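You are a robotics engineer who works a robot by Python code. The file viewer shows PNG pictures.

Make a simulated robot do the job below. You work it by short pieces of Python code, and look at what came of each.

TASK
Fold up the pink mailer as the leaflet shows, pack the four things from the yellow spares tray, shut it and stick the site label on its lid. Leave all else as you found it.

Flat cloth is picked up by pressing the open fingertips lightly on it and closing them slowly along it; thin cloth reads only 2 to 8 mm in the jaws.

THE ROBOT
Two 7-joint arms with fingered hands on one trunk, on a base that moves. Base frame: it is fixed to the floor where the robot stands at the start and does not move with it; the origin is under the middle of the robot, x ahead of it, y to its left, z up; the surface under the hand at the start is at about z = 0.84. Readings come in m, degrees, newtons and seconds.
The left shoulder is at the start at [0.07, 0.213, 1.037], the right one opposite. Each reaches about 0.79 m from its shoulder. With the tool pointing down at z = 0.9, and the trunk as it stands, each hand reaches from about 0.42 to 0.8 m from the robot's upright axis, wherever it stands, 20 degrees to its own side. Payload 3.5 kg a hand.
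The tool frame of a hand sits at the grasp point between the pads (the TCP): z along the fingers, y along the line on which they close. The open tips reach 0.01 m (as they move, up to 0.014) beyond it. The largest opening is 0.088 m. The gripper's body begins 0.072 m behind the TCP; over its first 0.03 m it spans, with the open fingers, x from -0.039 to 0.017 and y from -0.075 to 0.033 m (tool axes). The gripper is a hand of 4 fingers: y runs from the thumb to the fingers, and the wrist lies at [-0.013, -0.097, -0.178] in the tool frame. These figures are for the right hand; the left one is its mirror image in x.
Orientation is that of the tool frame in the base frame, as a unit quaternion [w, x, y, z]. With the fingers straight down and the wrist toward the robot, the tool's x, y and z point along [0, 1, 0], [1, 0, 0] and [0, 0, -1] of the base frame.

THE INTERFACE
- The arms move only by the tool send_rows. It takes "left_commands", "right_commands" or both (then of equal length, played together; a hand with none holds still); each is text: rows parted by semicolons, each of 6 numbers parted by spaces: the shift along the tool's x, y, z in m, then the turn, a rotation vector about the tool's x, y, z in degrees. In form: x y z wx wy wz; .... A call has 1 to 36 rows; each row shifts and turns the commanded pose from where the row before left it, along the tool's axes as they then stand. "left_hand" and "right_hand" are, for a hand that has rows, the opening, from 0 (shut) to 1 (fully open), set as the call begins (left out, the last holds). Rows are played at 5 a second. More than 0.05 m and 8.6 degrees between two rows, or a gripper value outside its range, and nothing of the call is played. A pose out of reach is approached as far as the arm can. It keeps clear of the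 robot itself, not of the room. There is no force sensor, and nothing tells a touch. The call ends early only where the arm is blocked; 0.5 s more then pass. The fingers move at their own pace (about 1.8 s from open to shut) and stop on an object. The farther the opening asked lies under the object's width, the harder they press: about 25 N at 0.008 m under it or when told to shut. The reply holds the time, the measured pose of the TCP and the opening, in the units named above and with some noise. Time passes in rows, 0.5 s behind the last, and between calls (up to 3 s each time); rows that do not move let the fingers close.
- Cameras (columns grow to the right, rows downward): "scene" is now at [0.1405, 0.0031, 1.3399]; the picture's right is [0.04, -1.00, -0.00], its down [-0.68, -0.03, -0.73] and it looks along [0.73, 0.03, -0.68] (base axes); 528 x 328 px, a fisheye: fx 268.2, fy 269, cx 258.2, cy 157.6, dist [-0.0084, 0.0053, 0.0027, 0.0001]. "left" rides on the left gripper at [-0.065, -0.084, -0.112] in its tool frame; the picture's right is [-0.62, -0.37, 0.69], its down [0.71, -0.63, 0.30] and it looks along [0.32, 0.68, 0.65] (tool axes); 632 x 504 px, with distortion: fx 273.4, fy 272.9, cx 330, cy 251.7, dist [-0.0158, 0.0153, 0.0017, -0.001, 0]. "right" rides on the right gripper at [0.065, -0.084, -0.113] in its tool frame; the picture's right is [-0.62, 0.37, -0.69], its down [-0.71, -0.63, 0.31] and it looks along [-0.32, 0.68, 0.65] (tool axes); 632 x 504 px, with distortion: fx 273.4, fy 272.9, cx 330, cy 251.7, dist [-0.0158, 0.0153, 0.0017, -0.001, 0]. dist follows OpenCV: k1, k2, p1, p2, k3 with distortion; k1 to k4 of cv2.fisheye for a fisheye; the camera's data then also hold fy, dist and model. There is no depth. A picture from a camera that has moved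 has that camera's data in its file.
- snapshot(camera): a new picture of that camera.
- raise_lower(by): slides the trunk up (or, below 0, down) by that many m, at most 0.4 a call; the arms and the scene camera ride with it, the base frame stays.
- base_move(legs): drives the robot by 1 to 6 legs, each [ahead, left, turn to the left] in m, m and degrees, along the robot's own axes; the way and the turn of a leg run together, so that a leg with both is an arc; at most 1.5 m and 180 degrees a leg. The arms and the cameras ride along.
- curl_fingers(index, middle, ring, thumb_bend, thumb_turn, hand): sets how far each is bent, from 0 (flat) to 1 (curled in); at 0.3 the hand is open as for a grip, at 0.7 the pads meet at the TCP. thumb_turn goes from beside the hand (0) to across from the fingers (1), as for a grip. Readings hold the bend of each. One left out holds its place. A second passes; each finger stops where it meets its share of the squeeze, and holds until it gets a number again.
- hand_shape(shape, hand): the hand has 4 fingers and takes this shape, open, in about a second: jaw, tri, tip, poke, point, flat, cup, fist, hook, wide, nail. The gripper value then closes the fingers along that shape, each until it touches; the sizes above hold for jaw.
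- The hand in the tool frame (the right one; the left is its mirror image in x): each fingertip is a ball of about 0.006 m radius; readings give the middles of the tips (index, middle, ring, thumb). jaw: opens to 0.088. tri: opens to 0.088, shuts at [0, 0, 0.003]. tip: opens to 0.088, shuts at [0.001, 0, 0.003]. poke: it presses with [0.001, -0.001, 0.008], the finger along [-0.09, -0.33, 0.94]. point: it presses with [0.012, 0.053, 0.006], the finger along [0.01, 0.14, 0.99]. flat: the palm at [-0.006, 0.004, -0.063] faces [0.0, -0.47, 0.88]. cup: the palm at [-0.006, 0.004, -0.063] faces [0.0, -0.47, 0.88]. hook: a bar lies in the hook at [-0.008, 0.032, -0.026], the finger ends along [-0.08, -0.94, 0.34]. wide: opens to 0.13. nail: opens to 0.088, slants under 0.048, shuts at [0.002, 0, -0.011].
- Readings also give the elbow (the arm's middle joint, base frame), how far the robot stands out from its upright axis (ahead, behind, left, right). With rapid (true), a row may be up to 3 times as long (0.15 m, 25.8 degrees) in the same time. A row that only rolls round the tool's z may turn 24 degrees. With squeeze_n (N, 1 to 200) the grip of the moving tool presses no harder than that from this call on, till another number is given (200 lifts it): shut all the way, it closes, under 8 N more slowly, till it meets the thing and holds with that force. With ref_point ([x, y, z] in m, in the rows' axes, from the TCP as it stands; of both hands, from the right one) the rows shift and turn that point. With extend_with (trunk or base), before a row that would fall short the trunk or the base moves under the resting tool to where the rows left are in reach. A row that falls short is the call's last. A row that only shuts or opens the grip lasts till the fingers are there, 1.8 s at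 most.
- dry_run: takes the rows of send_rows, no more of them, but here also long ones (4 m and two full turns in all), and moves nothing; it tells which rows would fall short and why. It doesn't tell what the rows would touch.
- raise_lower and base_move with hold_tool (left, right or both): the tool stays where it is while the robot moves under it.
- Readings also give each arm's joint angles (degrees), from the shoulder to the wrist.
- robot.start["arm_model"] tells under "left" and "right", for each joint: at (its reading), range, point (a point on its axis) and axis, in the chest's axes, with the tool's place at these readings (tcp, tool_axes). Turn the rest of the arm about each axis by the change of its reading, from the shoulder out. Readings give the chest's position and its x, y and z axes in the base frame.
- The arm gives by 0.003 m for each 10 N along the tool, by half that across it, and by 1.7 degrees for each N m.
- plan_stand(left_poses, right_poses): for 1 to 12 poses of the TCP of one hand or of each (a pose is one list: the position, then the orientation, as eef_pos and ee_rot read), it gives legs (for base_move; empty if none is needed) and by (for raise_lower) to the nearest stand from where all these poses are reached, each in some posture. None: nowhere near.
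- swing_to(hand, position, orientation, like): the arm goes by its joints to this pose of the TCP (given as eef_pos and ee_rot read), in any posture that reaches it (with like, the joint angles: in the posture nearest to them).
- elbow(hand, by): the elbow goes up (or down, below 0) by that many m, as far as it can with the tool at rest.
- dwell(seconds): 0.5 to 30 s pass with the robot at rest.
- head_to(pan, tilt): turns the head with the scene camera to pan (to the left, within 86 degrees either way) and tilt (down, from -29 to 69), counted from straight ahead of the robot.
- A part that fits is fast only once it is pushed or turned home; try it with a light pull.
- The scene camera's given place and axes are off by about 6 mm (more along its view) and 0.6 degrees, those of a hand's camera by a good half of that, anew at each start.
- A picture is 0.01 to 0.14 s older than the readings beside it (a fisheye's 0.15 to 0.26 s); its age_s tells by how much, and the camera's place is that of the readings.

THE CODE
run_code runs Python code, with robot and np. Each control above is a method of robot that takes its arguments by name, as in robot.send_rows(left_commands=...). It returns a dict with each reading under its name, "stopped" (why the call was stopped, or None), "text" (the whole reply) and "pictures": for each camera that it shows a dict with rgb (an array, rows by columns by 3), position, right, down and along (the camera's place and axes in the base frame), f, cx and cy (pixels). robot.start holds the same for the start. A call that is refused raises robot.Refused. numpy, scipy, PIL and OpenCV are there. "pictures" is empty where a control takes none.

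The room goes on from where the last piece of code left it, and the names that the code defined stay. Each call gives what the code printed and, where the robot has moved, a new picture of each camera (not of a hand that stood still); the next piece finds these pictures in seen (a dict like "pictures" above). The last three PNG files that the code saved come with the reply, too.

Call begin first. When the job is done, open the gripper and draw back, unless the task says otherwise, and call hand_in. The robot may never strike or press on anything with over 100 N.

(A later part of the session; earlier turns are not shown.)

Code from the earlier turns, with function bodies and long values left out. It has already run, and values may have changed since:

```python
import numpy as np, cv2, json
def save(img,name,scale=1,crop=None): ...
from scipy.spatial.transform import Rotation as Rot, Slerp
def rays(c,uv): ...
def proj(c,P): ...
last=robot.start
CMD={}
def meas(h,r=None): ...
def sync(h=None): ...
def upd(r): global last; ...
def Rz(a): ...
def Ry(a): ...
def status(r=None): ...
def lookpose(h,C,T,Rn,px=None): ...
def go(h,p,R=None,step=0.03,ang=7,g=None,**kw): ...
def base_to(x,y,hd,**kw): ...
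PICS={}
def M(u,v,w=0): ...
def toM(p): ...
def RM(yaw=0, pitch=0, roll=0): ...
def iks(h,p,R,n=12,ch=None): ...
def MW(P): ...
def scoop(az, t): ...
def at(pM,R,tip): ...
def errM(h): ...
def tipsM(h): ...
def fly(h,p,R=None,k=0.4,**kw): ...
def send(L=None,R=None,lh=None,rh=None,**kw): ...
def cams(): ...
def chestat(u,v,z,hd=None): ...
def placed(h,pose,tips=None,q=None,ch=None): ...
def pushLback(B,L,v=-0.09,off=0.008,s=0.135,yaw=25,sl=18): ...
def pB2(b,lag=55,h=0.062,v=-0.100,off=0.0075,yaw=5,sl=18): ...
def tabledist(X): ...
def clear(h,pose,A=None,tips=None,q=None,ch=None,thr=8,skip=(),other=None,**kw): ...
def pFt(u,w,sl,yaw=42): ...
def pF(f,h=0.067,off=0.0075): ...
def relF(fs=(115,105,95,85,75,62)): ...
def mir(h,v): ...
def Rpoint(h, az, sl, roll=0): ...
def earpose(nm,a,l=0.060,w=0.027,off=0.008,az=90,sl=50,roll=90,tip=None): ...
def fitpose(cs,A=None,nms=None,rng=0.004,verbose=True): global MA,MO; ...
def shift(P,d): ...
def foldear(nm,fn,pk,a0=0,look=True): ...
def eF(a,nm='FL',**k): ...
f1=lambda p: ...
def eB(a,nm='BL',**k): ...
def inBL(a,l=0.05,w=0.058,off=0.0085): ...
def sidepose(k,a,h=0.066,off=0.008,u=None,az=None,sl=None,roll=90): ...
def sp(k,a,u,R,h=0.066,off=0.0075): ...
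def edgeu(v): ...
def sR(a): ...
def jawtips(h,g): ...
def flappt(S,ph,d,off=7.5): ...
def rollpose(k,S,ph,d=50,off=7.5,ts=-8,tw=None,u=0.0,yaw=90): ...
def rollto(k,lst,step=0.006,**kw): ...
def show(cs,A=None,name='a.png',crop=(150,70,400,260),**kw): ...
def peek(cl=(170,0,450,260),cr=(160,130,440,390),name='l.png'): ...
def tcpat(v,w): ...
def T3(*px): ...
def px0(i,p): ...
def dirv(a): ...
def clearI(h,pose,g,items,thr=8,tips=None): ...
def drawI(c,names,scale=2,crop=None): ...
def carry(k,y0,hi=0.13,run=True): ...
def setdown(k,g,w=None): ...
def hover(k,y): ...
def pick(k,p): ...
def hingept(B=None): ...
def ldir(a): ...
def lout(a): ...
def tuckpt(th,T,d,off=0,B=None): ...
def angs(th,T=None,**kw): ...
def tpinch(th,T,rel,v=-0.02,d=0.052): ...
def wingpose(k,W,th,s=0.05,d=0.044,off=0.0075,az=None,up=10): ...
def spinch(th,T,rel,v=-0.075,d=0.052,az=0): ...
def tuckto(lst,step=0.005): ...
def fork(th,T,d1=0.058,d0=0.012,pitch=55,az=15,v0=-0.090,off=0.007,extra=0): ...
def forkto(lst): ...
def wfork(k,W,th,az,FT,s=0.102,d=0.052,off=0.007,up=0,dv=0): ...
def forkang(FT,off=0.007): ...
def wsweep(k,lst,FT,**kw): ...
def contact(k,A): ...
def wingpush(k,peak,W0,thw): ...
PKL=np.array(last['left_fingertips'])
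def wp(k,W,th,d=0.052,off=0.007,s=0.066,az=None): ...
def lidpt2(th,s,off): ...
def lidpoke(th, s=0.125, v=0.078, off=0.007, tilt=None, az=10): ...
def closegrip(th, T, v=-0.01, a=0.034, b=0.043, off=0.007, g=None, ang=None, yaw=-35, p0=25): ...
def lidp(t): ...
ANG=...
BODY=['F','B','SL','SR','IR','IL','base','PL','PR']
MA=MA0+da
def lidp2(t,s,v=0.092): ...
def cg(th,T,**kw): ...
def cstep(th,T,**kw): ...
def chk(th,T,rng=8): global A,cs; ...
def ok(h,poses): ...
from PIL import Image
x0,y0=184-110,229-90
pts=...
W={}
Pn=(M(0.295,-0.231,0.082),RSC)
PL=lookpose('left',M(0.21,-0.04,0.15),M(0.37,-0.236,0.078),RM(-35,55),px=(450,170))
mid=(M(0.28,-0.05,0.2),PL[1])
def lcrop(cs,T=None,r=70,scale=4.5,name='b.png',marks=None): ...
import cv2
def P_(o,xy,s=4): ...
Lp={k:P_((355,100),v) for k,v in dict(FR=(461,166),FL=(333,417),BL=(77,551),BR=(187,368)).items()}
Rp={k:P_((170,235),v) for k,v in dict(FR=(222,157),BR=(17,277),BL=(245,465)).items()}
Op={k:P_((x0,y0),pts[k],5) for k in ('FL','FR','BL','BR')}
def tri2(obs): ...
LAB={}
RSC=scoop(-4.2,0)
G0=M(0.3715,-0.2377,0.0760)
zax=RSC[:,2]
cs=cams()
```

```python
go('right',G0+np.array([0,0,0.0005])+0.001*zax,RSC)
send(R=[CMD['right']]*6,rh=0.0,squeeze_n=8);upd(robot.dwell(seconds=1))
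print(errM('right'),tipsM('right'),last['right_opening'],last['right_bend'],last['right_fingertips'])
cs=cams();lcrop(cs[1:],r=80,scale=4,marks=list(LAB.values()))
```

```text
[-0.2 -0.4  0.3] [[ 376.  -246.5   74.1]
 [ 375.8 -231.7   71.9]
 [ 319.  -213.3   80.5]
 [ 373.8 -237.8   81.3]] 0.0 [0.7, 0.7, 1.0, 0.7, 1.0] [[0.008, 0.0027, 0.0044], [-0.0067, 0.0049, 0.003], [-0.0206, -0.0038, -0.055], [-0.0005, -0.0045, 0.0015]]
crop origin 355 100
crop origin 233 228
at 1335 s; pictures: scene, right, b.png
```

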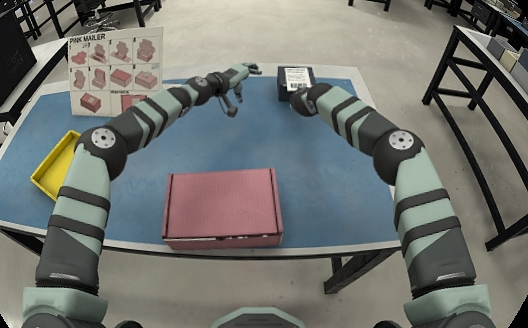

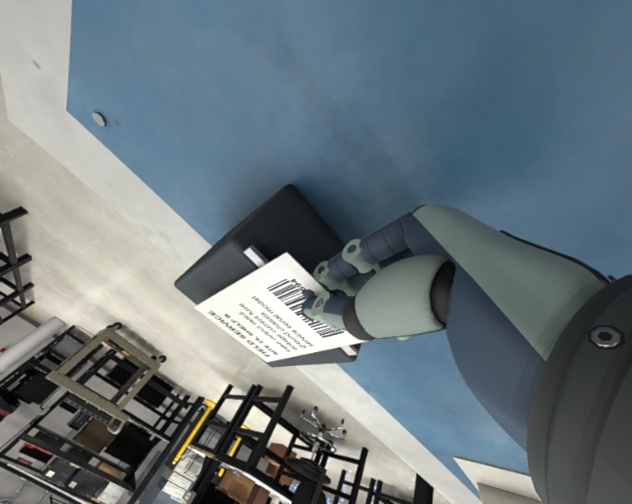

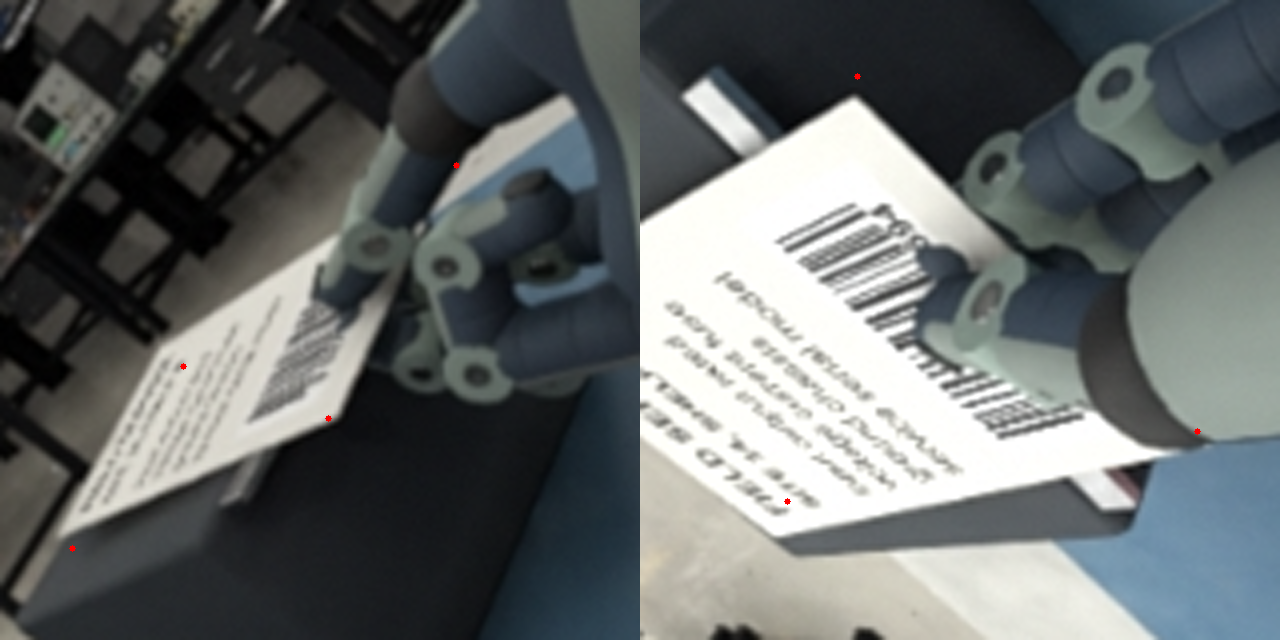

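```python
go('right',CMD['right'][0]+np.array([0,0,0.012])-0.002*zax,RSC,step=0.003)
go('right',CMD['right'][0]+np.array([0,0,0.022])-0.01*zax,RSC,step=0.005)
print(errM('right'),tipsM('right'),last['right_opening'],last['right_bend'],last['right_fingertips'])
cs=cams();lcrop(cs[1:],T=M(0.40,-0.238,0.105),r=100,scale=3.2)
```

```text
[-1.6 -1.4  2. ] [[ 361.2 -245.1  108.2]
 [ 363.1 -230.4  107.8]
 [ 305.6 -213.6  116.2]
 [ 362.  -238.4  116.5]] 0.0 [0.7, 0.71, 1.0, 0.7, 1.0] [[0.0066, 0.0043, 0.0028], [-0.0082, 0.0047, 0.0036], [-0.0206, -0.0038, -0.055], [-0.0001, -0.004, 0.0031]]
crop origin 304 68
crop origin 188 207
at 1343 s; pictures: scene, right, b.png
```

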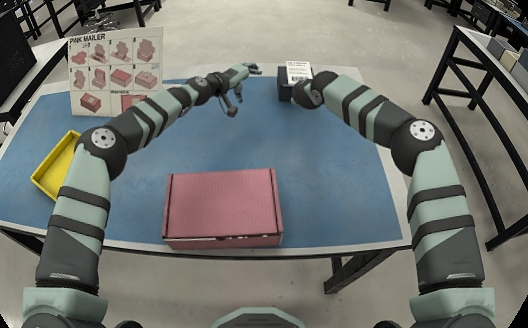

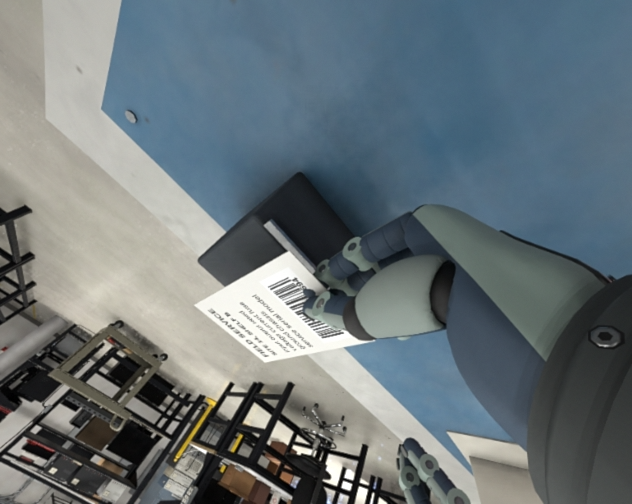

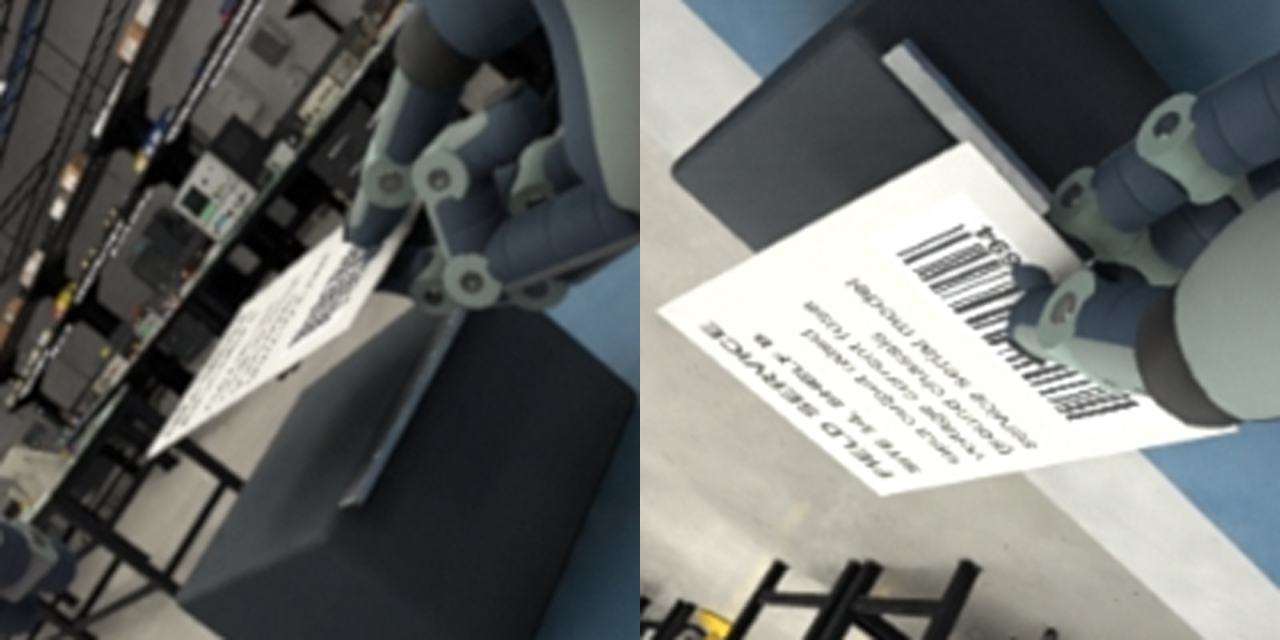

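```python
from scipy.optimize import least_squares
LW,LH=0.0755,0.1135
LC=dict(FR=(-LH/2,-LW/2,0),FL=(-LH/2,LW/2,0),BL=(LH/2,LW/2,0),BR=(LH/2,-LW/2,0))
def labfit(obs,p0,R0):
    def res(x):
        R=Rot.from_rotvec(x[3:]).as_matrix()@R0
        return np.concatenate([w*(proj(c,(p0+x[:3]+R@np.array(LC[k]))[None])[0]-px) for c,k,px,w in obs])
    r=least_squares(res,np.zeros(6),x_scale=[.001]*3+[.01]*3);R=Rot.from_rotvec(r.x[3:]).as_matrix()@R0
    print('res',r.fun.round(1));return p0+r.x[:3],R
obs=[(cs[2],k,P_((188,207),v,3.2),1) for k,v in dict(FR=(330,141),BR=(17,312),BL=(242,495)).items()]+[(cs[1],k,P_((304,68),v,3.2),0.3) for k,v in dict(BL=(146,461),FL=(350,326)).items()]
lp,lR=labfit(obs,M(0.41,-0.24,0.115),Rz(MA-4))
print((toM(lp)*1000).round(1),Rot.from_matrix(Rz(-MA)@lR).as_euler('zyx',degrees=True).round(1))
tp_,tR=meas('right');LT=(tR.T@(lp-tp_),tR.T@lR);print((LT[0]*1000).round(1),LT[1].round(3))
c=PICS['leaf2'];save(c['rgb'],'leaf.png',scale=6,crop=(410,130,610,345))
```

```text
res [-0.1  0.  -0.2 -0.2  0.3  0.2 -0.  -0.2 -0.1  0.4]
[ 408.5 -239.1  114.6] [-5.5 -4.6 -1.6]
[-2.9 -2.1 49.5] [[ 0.019 -1.    -0.02 ]
 [-0.082  0.019 -0.996]
 [ 0.996  0.02  -0.081]]
at 1343 s; pictures: leaf.png
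```

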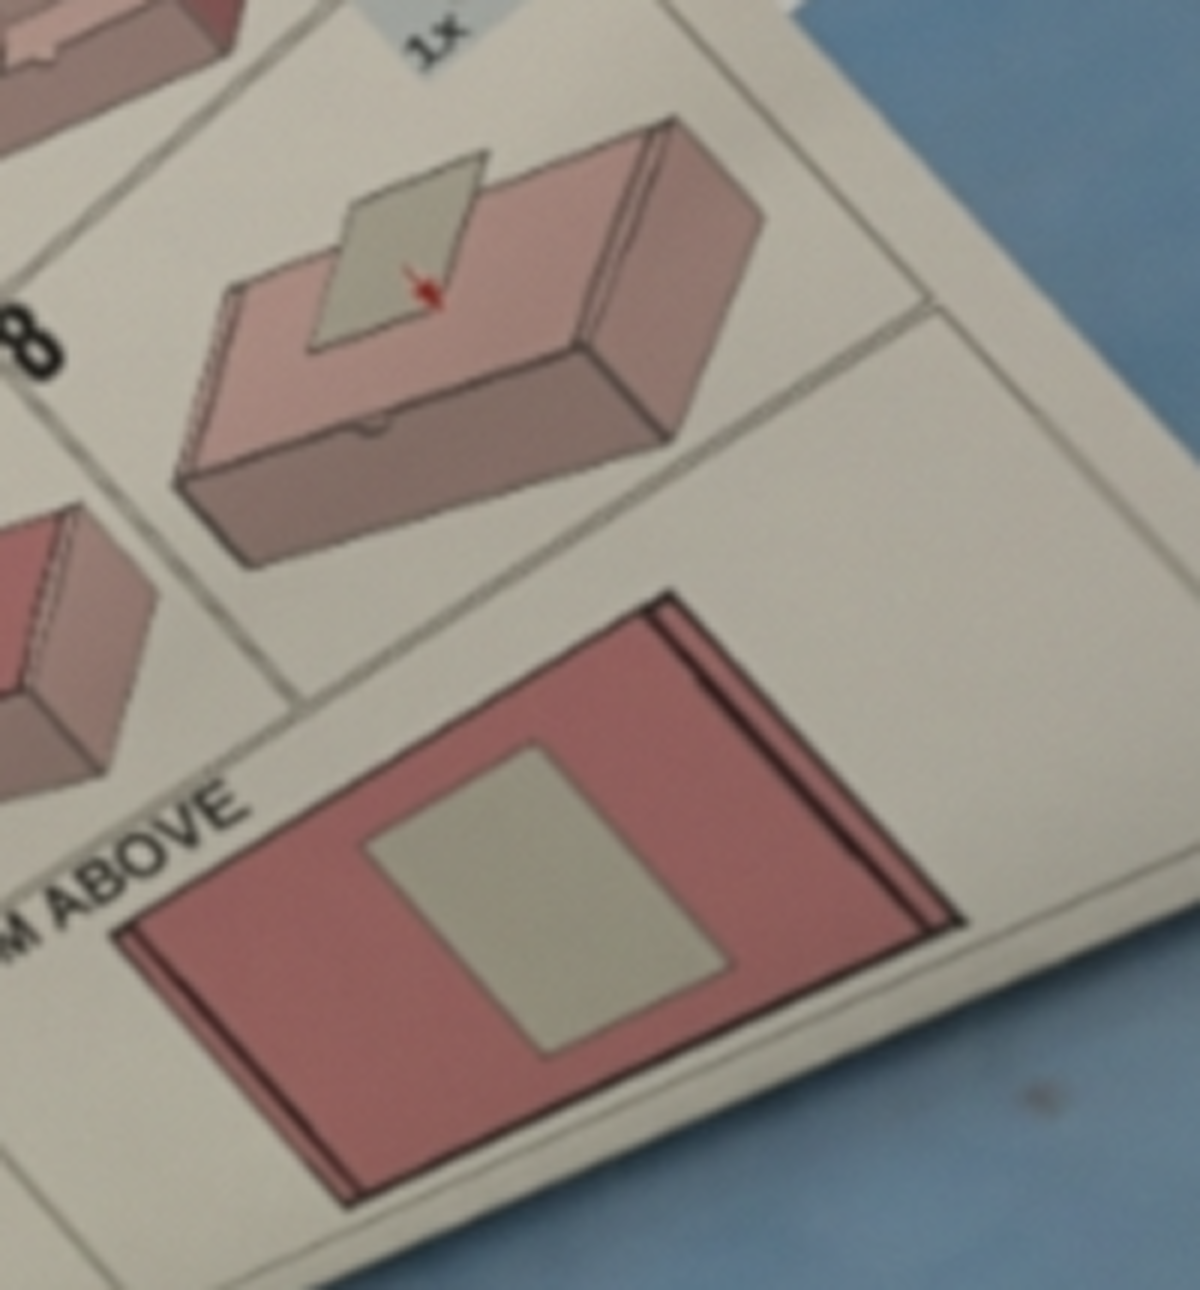

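```python
def und(c,xy):
    d=rays(c,[P_((410,130),p,6) for p in xy]);R=np.c_[c['right'],c['down'],c['along']];x=d@R;return (x[:,:2]/x[:,2:]).astype(np.float32)
Hh=cv2.getPerspectiveTransform(und(c,[(110,935),(670,590),(966,921),(350,1208)]),np.float32([(80.5,124.8),(80.5,-124.8),(-80.5,-124.8),(-80.5,124.8)]))
lc=cv2.perspectiveTransform(und(c,[(361,846),(535,741),(735,966),(548,1057)])[None],Hh)[0];print(lc.round(1),lc.mean(0))
WL_=0.0785  # lid top (approx)
def labpose(tilt,gap=0.0,u=0.0,v=-0.0195,yaw=0.0):
    # label tilted far end down, far edge 'gap' above lid, far edge where it will end up
    R=Rz(MA+yaw)@Ry(tilt);far=M(u+LH/2,v,WL_+0.0008+gap);p=far-R@np.array([LH/2,0,0])
    Rt=R@LT[1].T;return p-Rt@LT[0],Rt
tps=np.array(last['right_fingertips'])
for t in (5,8,10,12,14,16): P=labpose(t);print(t,toM(P[0]).round(4),(Rz(-MA)@P[1])[:,2].round(2),clear('right',P,ANG,tips=tps,thr=10))
for (bu,bv,hd,z) in [(-0.70,0.17,-4,1.137),(-0.75,0.17,-4,1.137),(-0.8,0.17,-4,1.137),(-0.75,0.25,-4,1.137),(-0.75,0.08,-4,1.137),(-0.72,0.25,-15,1.137)]:
    ch=chestat(bu,bv,z,hd);s=iks('right',*labpose(12),n=4,ch=ch)
    if s: print((bu,bv,hd,z),round(s[0][0]),s[0][1].round(0),s[0][2].round(2))
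```

```text
[[ 57.2  18.1]
 [ 57.8 -57.2]
 [-58.1 -57.4]
 [-58.1  17.9]] [ -0.3109 -19.6345]
5 [-0.0489 -0.0233  0.0904] [ 0.99  0.02 -0.17] index/L:-8 middle/L:-8 middle/T:-7 index/T:-6 index/F:-5 middle/F:-5 ring/F:-3 ring/L:5 ring/T:5 thumb/L:9
8 [-0.0482 -0.0233  0.0959] [ 0.98  0.02 -0.22] index/F:-5 index/L:-5 index/T:-5 middle/L:-5 middle/T:-5 middle/F:-4 ring/F:4
10 [-0.0475 -0.0233  0.0996] [ 0.97  0.02 -0.25] middle/F:-4 index/F:-3 index/L:-1 index/T:-1 middle/L:-1 middle/T:-1 ring/F:8
12 [-0.0468 -0.0233  0.1032] [ 0.96  0.02 -0.29] index/F:0 middle/F:0 middle/L:3 middle/T:3 index/L:4 index/T:4
14 [-0.0459 -0.0233  0.1068] [ 0.95  0.02 -0.32] middle/F:4 index/F:5 index/L:8 index/T:8 middle/L:8 middle/T:8
16 [-0.0449 -0.0233  0.1104] [ 0.94  0.02 -0.35] middle/F:9 index/F:10
(-0.7, 0.17, -4, 1.137) 28 [106.  26.  66.  85.  52.  13. 144.] [-0.38 -0.17  0.36]
(-0.75, 0.17, -4, 1.137) 33 [101.  19.  68.  66.  51.   7. 134.] [-0.42 -0.14  0.34]
(-0.8, 0.17, -4, 1.137) 30 [ 94.   7.  76.  33.  52.   0. 116.] [-0.45 -0.07  0.31]
(-0.75, 0.25, -4, 1.137) 37 [102.  29.  66.  66.  47.   3. 127.] [-0.43 -0.1   0.34]
(-0.75, 0.08, -4, 1.137) 25 [ 95.   7.  81.  56.  59.  15. 133.] [-0.4  -0.17  0.32]
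(-0.72, 0.25, -15, 1.137) 33 [ 97.  16.  77.  59.  51.   5. 120.] [-0.44 -0.1   0.32]
at 1343 s; pictures: none, as the robot has not moved
```

```python
print(PKL)
RLp=RM(-45,30);pin=at((0.050,-0.0196,WL_+0.008),RLp,PKL[0])
PR=labpose(14.5)
for (bu,bv,hd,z) in [(-0.64,0.2,-25,1.137),(-0.64,0.12,-20,1.137),(-0.62,0.28,-35,1.137),(-0.68,0.2,-25,1.137),(-0.66,0.05,-15,1.137),(-0.64,0.2,-25,1.2),(-0.6,0.1,-25,1.2)]:
    ch=chestat(bu,bv,z,hd);s=iks('right',*PR,n=3,ch=ch);s2=iks('left',*pin,n=3,ch=ch)
    print((bu,bv,hd,z),(round(s[0][0]),s[0][1].round(0)) if s else None,(round(s2[0][0]),s2[0][1].round(0)) if s2 else None)
print(clear('left',pin,ANG,tips=PKL,other=placed('right',PR),thr=20))
```

```text
[[-0.002   0.      0.0019]
 [ 0.0078 -0.0027 -0.0397]
 [ 0.0208 -0.0062 -0.0464]
 [-0.005  -0.0022 -0.0338]]
(-0.64, 0.2, -25, 1.137) (26, array([ 99.,   7.,  80.,  73.,  58.,  11., 131.])) (52, array([ 91.,  29.,  70.,  75.,   9.,  21., -73.]))
(-0.64, 0.12, -20, 1.137) (22, array([100.,   2.,  80.,  77.,  62.,  14., 143.])) (58, array([ 92.,  35.,  69.,  81.,   7.,  17., -77.]))
(-0.62, 0.28, -35, 1.137) (26, array([ 94.,   3.,  87.,  62.,  58.,   7., 113.])) (56, array([ 91.,  33.,  71.,  78.,  13.,  30., -70.]))
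(-0.68, 0.2, -25, 1.137) (22, array([ 94.,  -1.,  87.,  54.,  60.,  10., 118.])) (47, array([ 93.,  24.,  62.,  61.,   6.,  12., -68.]))
(-0.66, 0.05, -15, 1.137) (17, array([ 97.,  -4.,  84.,  67.,  67.,  18., 144.])) (58, array([ 93.,  35.,  66.,  76.,   4.,   7., -79.]))
(-0.64, 0.2, -25, 1.2) (29, array([ 92.,   6.,  77.,  71.,  51.,  15., 128.])) (49, array([ 86.,  26.,  63.,  69.,  -1.,  21., -73.]))
(-0.6, 0.1, -25, 1.2) (20, array([ 89.,  -3.,  82.,  79.,  61.,  26., 142.])) (50, array([100.,  39.,  40.,  94., -15.,  28., -71.]))
index/L:0 cam/other palm:7 thumb/L:11 cam/other ring:13 cam/other wrist:21 cam/other thumb:24
at 1343 s; pictures: none, as the robot has not moved
```

```python
BS=(-0.64,0.24,-25)
ch=chestat(BS[0],BS[1],1.137,BS[2])
for yw,pt in [(-60,30),(-75,30),(-75,45),(-90,40)]:
    pn=at((0.050,-0.0196,WL_+0.008),RM(yw,pt),PKL[0]);s2=iks('left',*pn,n=3,ch=ch)
    print(yw,pt,(round(s2[0][0]),s2[0][1].round(0)) if s2 else None,clear('left',pn,ANG,tips=PKL,other=placed('right',PR),thr=25))
# poses to hold while driving = wanted poses at the new stand, carried to the present stand
x0_,y0_,h0_=last['robot x, y, heading'];bn=M(BS[0],BS[1],0);hn=MA+BS[2]
def carry(P): 
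    Rr=Rz(h0_-hn);p=Rr@(P[0]-np.r_[bn[:2],0])+np.array([x0_,y0_,0]);return p,Rr@P[1]
PRh=shift(labpose(8),(0,0,0.09));PLh=at((0.07,0.13,0.20),RM(-60,35),PKL[0])
cr,cl=carry(PRh),carry(PLh);print(toM(cr[0]),toM(cl[0]))
up=shift(CMD['left'],(-0.03,0.03,0.08))
upR=shift(CMD['right'],(-0.04,0,0.05))
print(ok('left',[up,cl]),ok('right',[upR,cr]))
print([clear('right',p,ANG,other=placed('left',cl,tips=PKL),thr=40) for p in (cr,)])
```

```text
-60 30 (45, array([ 91.,  22.,  66.,  58.,   3.,  -2., -77.])) index/L:0 thumb/L:11 middle/L:23
-75 30 (38, array([ 88.,  17.,  65.,  40.,  -2., -28., -81.])) index/L:0 thumb/L:11 middle/L:23
-75 45 (38, array([ 78.,  20.,  73.,  40., -17., -27., -85.])) index/L:0 thumb/L:3 cam/IL:4 cam/PL:4 cam/SL:6 cam/L:7 cam/WL:7 cam/FL:8 cam/T:11 cam/F:16 middle/L:19 ring/L:19 wrist/L:22 wrist/IL:23 wrist/PL:23 wrist/SL:23 wrist/WL:23 ring/B:24
-90 40 None index/L:0 thumb/L:6 cam/PL:18 cam/SL:18 cam/IL:20 middle/L:20 ring/L:21 ring/B:23 cam/L:24 cam/WL:24
[ 0.2352 -0.0813  0.1859] [0.2906 0.1065 0.2016]
every row is in reach
every row is in reach
True True
['']
at 1346 s; pictures: scene
```

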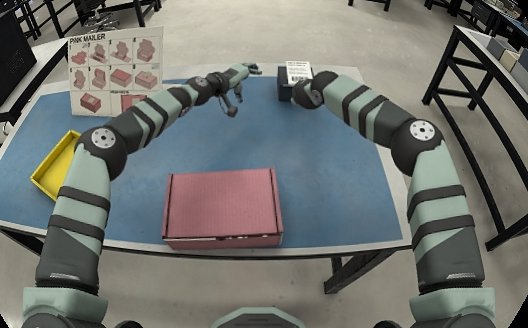

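```python
fly('left',*up);upd(robot.hand_shape(shape='poke',hand='left'));fly('left',*cl)
fly('right',*upR,step=0.015);fly('right',*cr,step=0.015,ang=3)
print(last['right_fingertips'])
b=M(BS[0],-0.05,0);base_to(b[0],b[1],h0_)
base_to(bn[0],bn[1],hn);upd(robot.dwell(seconds=1.5));sync();status()
print(toM(meas('right')[0]),toM(PRh[0]),toM(meas('left')[0]))
cs=cams();ANG.update(L=93.5,B=87.5,F=88);fitpose(cs,nms=BODY+['L'],rng=0.006);show(cs,ANG,'b.png',crop=(150,40,400,250))
```

```text
[[0.0067, 0.0041, 0.0033], [-0.0082, 0.0047, 0.0036], [-0.0206, -0.0038, -0.055], [-0.0005, -0.0045, 0.0025]]
left pos [0.641  0.1702 1.0411] err [0. 0. 0.] angerr 0.0 open 0.0 poke q [113.8, 48.4, 52.0, 82.2, -1.3, -8.4, -73.7]
right pos [0.486  0.0463 1.026 ] err [0. 0. 0.] angerr 0.0 open 0.0 tri q [106.4, 15.6, 82.1, 82.1, 57.2, 9.8, 131.7]
t 1365.3 base [-0.021, 0.4419, -39.4] chest [-0.0187, 0.4427, 1.1377] stopped None
[-0.0463 -0.0257  0.186 ] [-0.0482 -0.0233  0.1859] [0.0743 0.1318 0.2011]
pose d [0. 0.] 0.16
at 1365 s; pictures: scene, right, left, b.png
```

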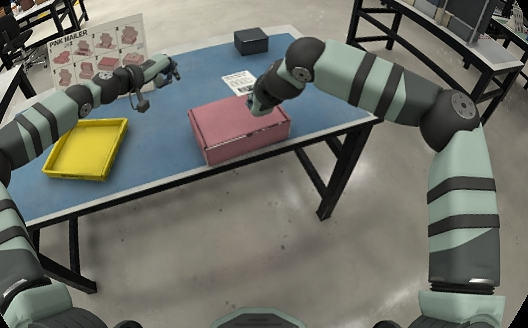

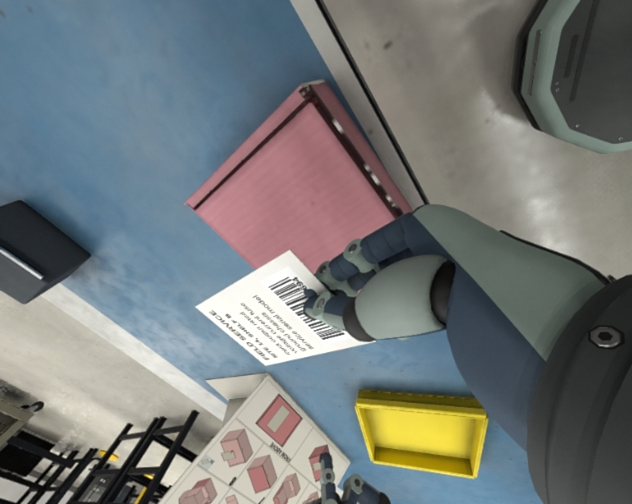

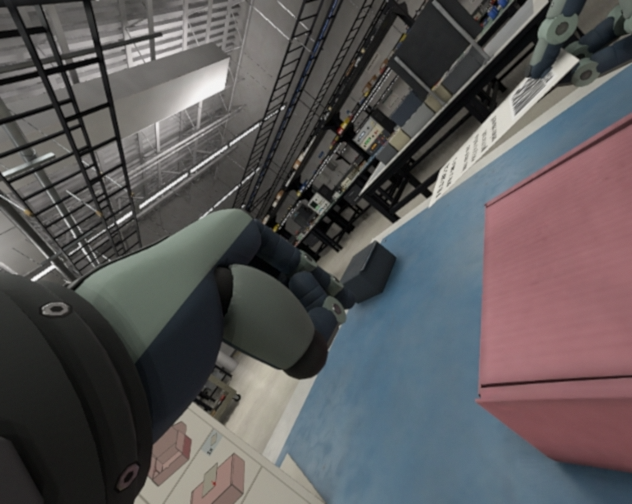

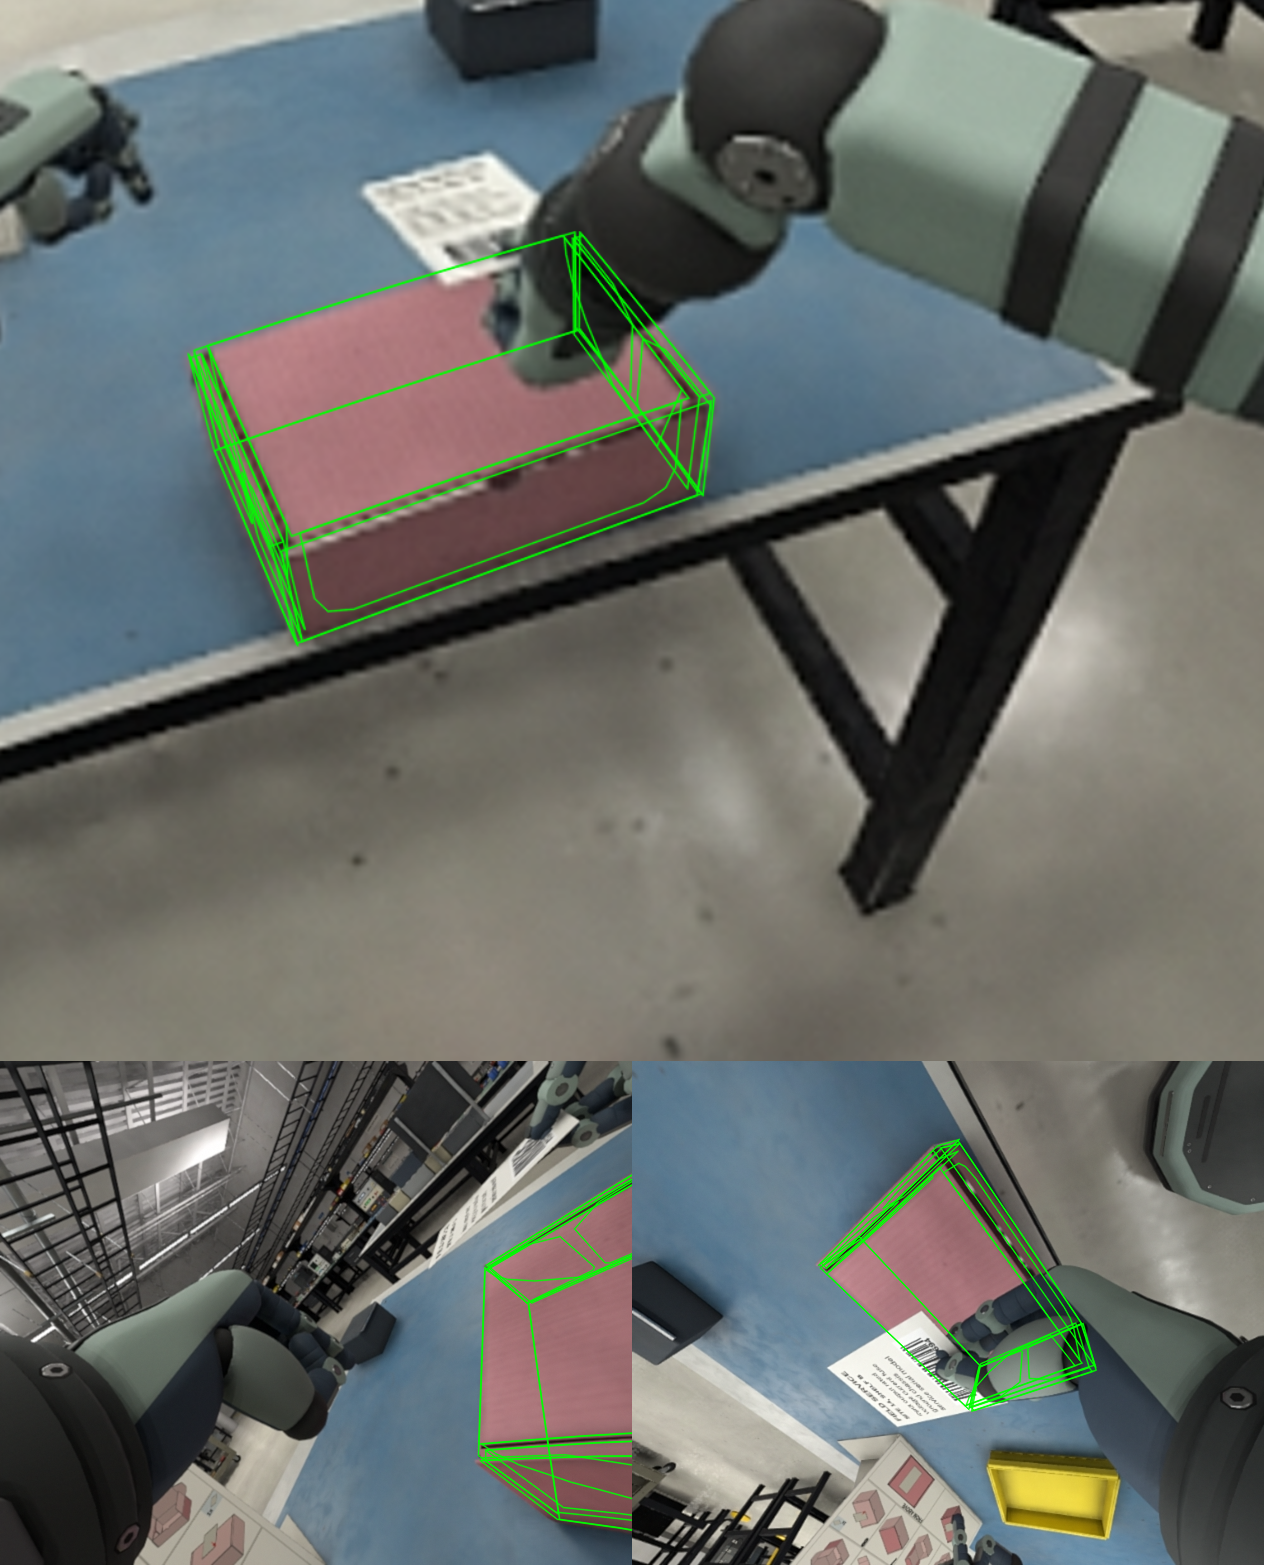

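```python
RLp=RM(-62,28)
PLv=at((0.055,0.02,0.15),RLp,PKL[0])
P=labpose(15,gap=0.012)
if ok('right',[P]): fly('right',*P,step=0.012,ang=3);fly('right',*P)
print(clear('left',PLv,ANG,other=placed('right',P),thr=25))
if ok('left',[PLv]): fly('left',*PLv)
cs=cams();PICS['lc']=cs
def labnow():
    tp_,tR=meas('right');return tp_+tR@LT[0],tR@LT[1]
def drawlab(c,im,sc,o,pose,col=(255,0,0)):
    p,R=pose;X=np.array([p+R@np.array(LC[k]) for k in ('FR','FL','BL','BR','FR')]);X=np.concatenate([np.linspace(X[i],X[i+1],8) for i in range(4)])
    cv2.polylines(im,[((proj(c,X)-o+.5)*sc).astype(np.int32)],False,col,1,cv2.LINE_AA)
def big(c,name,sc=2,poses=(),crop=None):
    crop=crop or (0,0,c['rgb'].shape[1],c['rgb'].shape[0]);im=cv2.resize(c['rgb'][crop[1]:crop[3],crop[0]:crop[2]],None,fx=sc,fy=sc,interpolation=cv2.INTER_CUBIC).copy()
    for ps,col in poses: drawlab(c,im,sc,np.array(crop[:2]),ps,col)
    Image.fromarray(im).save(name)
TGT=(M(0,-0.0196,WL_),Rz(MA))
big(cs[2],'r.png',3,[(labnow(),(255,0,0)),(TGT,(0,255,0))],crop=(60,60,460,460));big(cs[1],'l.png',3,[(labnow(),(255,0,0)),(TGT,(0,255,0))],crop=(270,60,632,504))
```

```text
every row is in reach

every row is in reach
at 1369 s; pictures: scene, right, left, r.png, l.png
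```

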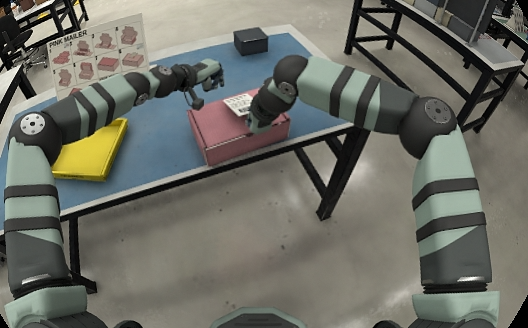

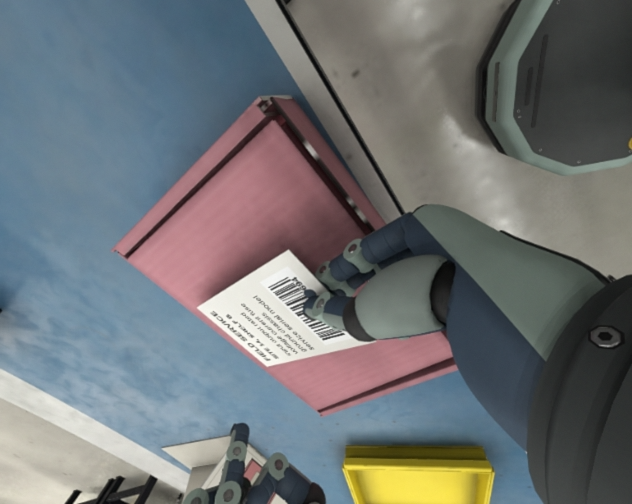

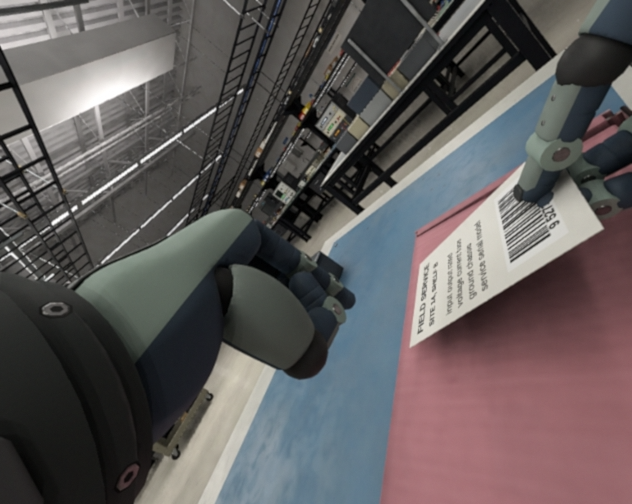

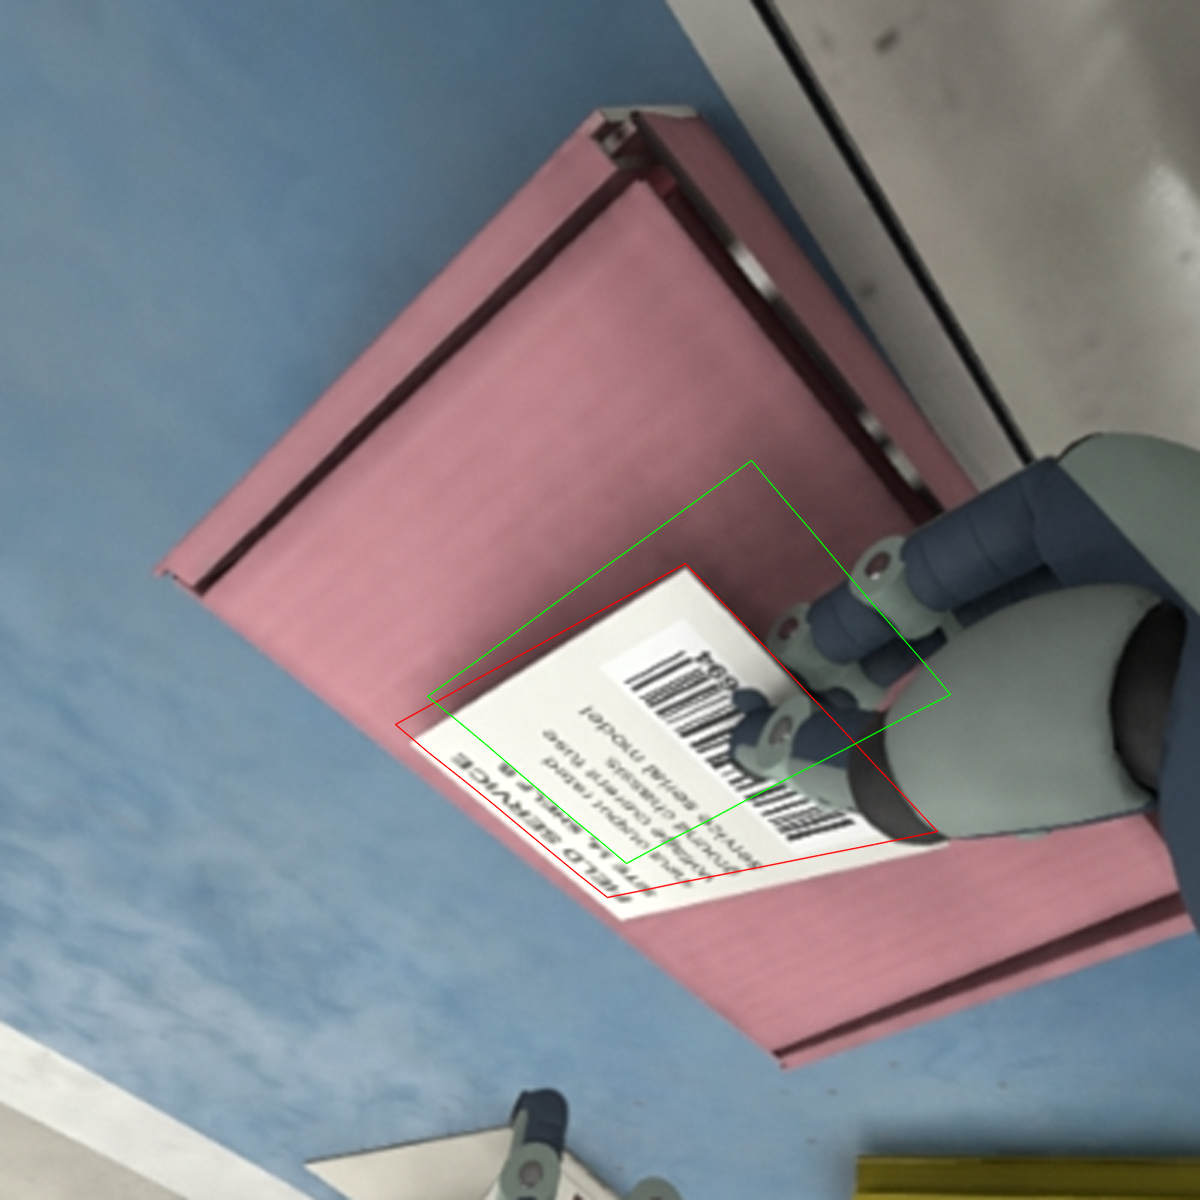

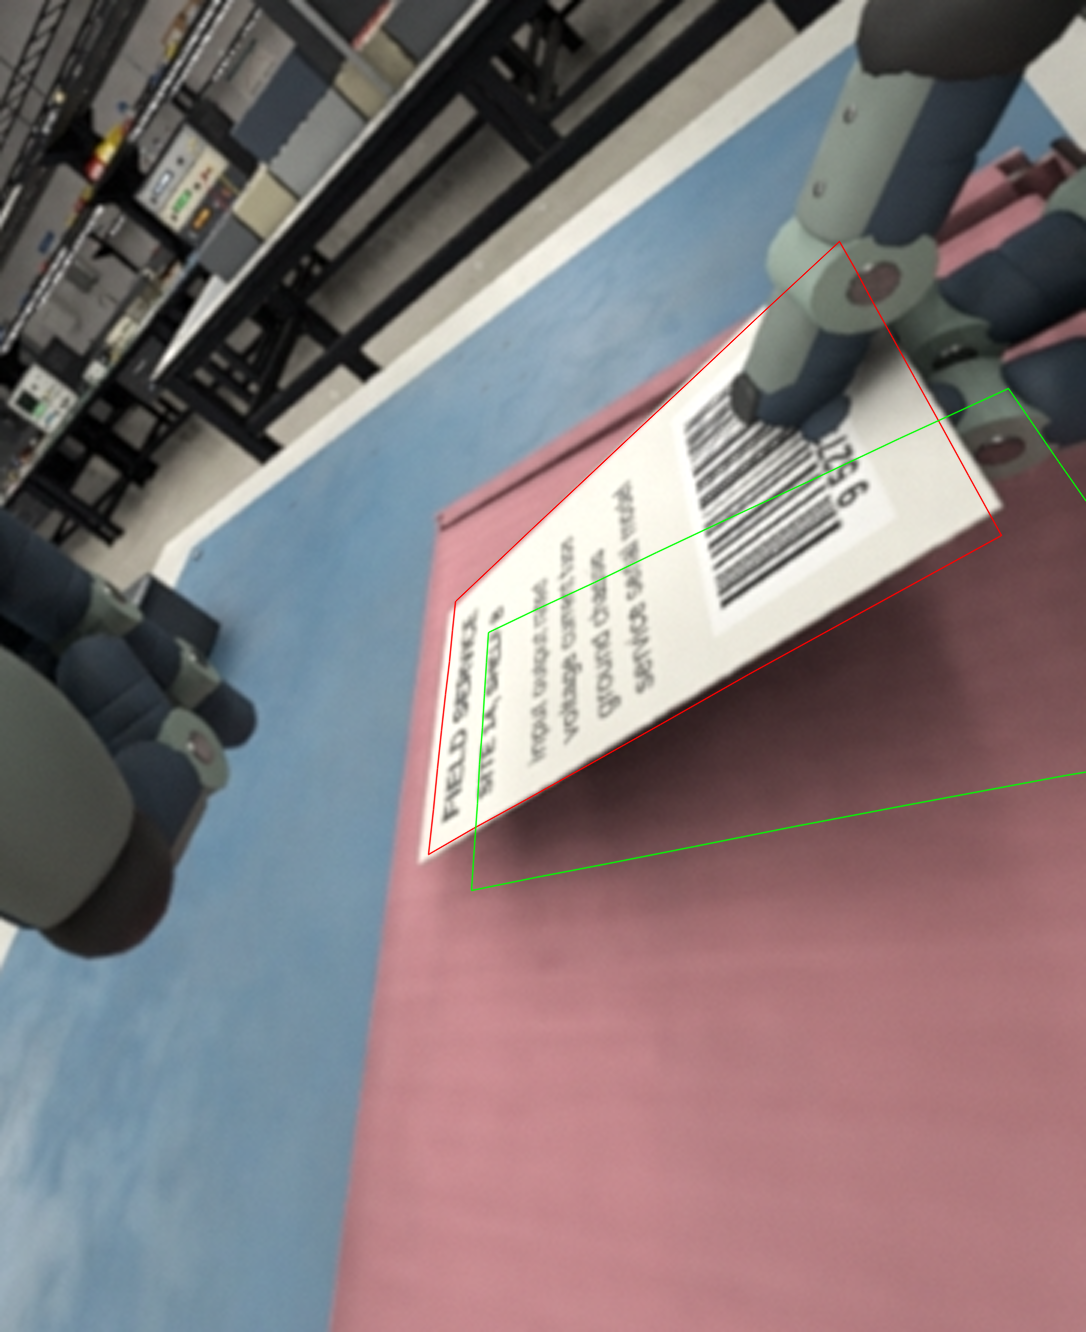

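```python
def adjcam(c,x):
    R=Rot.from_rotvec(x[3:]).as_matrix();d=dict(c);d['position']=np.array(c['position'])+x[:3]
    for k in ('right','down','along'): d[k]=R@np.array(c[k])
    return d
def bundle(cs,oR,oL,labR,labL,boxR,boxL,lineL=(),p0=None,sR=3,sL=3):
    p0,R0=p0 or labnow()
    def parts(x):
        R=Rot.from_rotvec(x[3:6]).as_matrix()@R0;p=p0+x[:3];cR=adjcam(cs[2],x[6:12]);cL=adjcam(cs[1],x[12:18])
        ub,uf,wb,wf,hw,ho,wo,uo=np.array([0.0805,-0.0745,0.0795,0.0765,0.112,0.1248,0.0795,0.0795])+x[18:26]
        B=dict(lBR=(ub,-hw,wb),lBL=(ub,hw,wb),lFR=(uf,-hw,wf),lFL=(uf,hw,wf),oBR=(uo,-ho,wo),oBL=(uo,ho,wo),oFR=(-uo,-ho,wo),oFL=(-uo,ho,wo))
        return p,R,cR,cL,B
    def res(x):
        p,R,cR,cL,B=parts(x);r=[]
        for c,o,s,lab,box in ((cR,oR,sR,labR,boxR),(cL,oL,sL,labL,boxL)):
            for k,v in lab.items(): r+=list((proj(c,(p+R@np.array(LC[k]))[None])[0]-P_(o,v,s))/0.6)
            for k,v in box.items(): r+=list((proj(c,M(*B[k])[None])[0]-P_(o,v,s))/1.0)
        for v in lineL:
            d=rays(cL,[P_(oL,v,sL)])[0];n=np.cross(M(*B['lBR'])-cL['position'],M(*B['lBL'])-cL['position']);r.append(d@n/np.linalg.norm(n)*273/0.8)
        nobs=len(r)
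        r+=list(x[6:9]/0.002)+list(x[9:12]/0.006)+list(x[12:15]/0.003)+list(x[15:18]/0.008)+list(x[18:26]/0.0015)
        return np.array(r)
    r=least_squares(res,np.zeros(26),x_scale=0.002);p,R,cR,cL,B=parts(r.x)
    print('rms',np.sqrt(np.mean(r.fun**2)).round(2),'camR',(r.x[6:9]*1000).round(1),np.degrees(r.x[9:12]).round(2),'camL',(r.x[12:15]*1000).round(1),np.degrees(r.x[15:18]).round(2))
    print({k:(np.array(v)*1000).round(1).tolist() for k,v in B.items() if k[-1]=='R'})
    print('label',{k:(toM(p+R@np.array(LC[k]))*1000).round(1).tolist() for k in LC},Rot.from_matrix(Rz(-MA)@R).as_euler('ZYX',degrees=True).round(1))
    return p,R,B
lp,lR,BX=bundle(cs,(60,60),(270,60),dict(FR=(686,568),BR=(410,742),BL=(622,921)),dict(BL=(418,863),FL=(1003,506),BR=(452,603)),
  dict(oBR=(155,571),lBR=(203,599),lFR=(641,180),lBL=(775,1053),oBL=(783,1069),oFR=(596,112)),dict(lBR=(440,529),oBR=(436,516)),[(330,1330),(385,950)])
tp_,tR=meas('right');print(errM('right'));LTn=(tR.T@(lp-tp_),tR.T@lR);print((LTn[0]*1000).round(1),LTn[1].round(3))
```

```text
rms 0.79 camR [-1.1  0.6  0.2] [-0.12  0.24 -0.21] camL [-3.9 -1.6  0.1] [ 0.33 -0.16  0.67]
{'lBR': [77.1, -112.0, 80.0], 'lFR': [-76.6, -112.0, 75.5], 'oBR': [79.8, -123.6, 79.8], 'oFR': [-79.8, -123.6, 79.8]}
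label {'FR': [-54.9, -59.1, 123.4], 'FL': [-56.9, 16.4, 126.6], 'BL': [52.4, 20.6, 96.4], 'BR': [54.5, -54.8, 93.2]} [ 2.2 15.4  2.5]
[ 0.2 -1.2  0.2]
[-5.2 -4.2 45.1] [[-0.019 -1.     0.012]
 [-0.075 -0.011 -0.997]
 [ 0.997 -0.02  -0.074]]
at 1369 s; pictures: none, as the robot has not moved
```

```python
LT=LTn;WL_=0.0790
P=labpose(15.5,gap=0.003);print(clear('right',P,ANG,tips=np.array(last['right_fingertips']),thr=10))
fly('right',*P,step=0.004,ang=1.5)
PLv=at((0.0505,-0.0196,0.104),RLp,PKL[0]);print(clear('left',PLv,ANG,other=placed('right',P),thr=15))
fly('left',*PLv,step=0.012)
print(errM('right'),errM('left'),tipsM('left')[0])
cs=cams();TGT=(M(0,-0.0196,0.0782),Rz(MA)@Ry(-1.6))
big(cs[2],'r.png',3,[(labnow(),(255,0,0)),(TGT,(0,255,0))],crop=(60,60,460,460));big(cs[1],'l.png',3,[(labnow(),(255,0,0)),(TGT,(0,255,0))],crop=(270,0,632,444))
```

```text
middle/F:8 index/F:10

[-0.2 -0.  -0.7] [1.  0.2 0.4] [ 52.9 -19.8 104.7]
at 1373 s; pictures: scene, right, left, r.png, l.png
```

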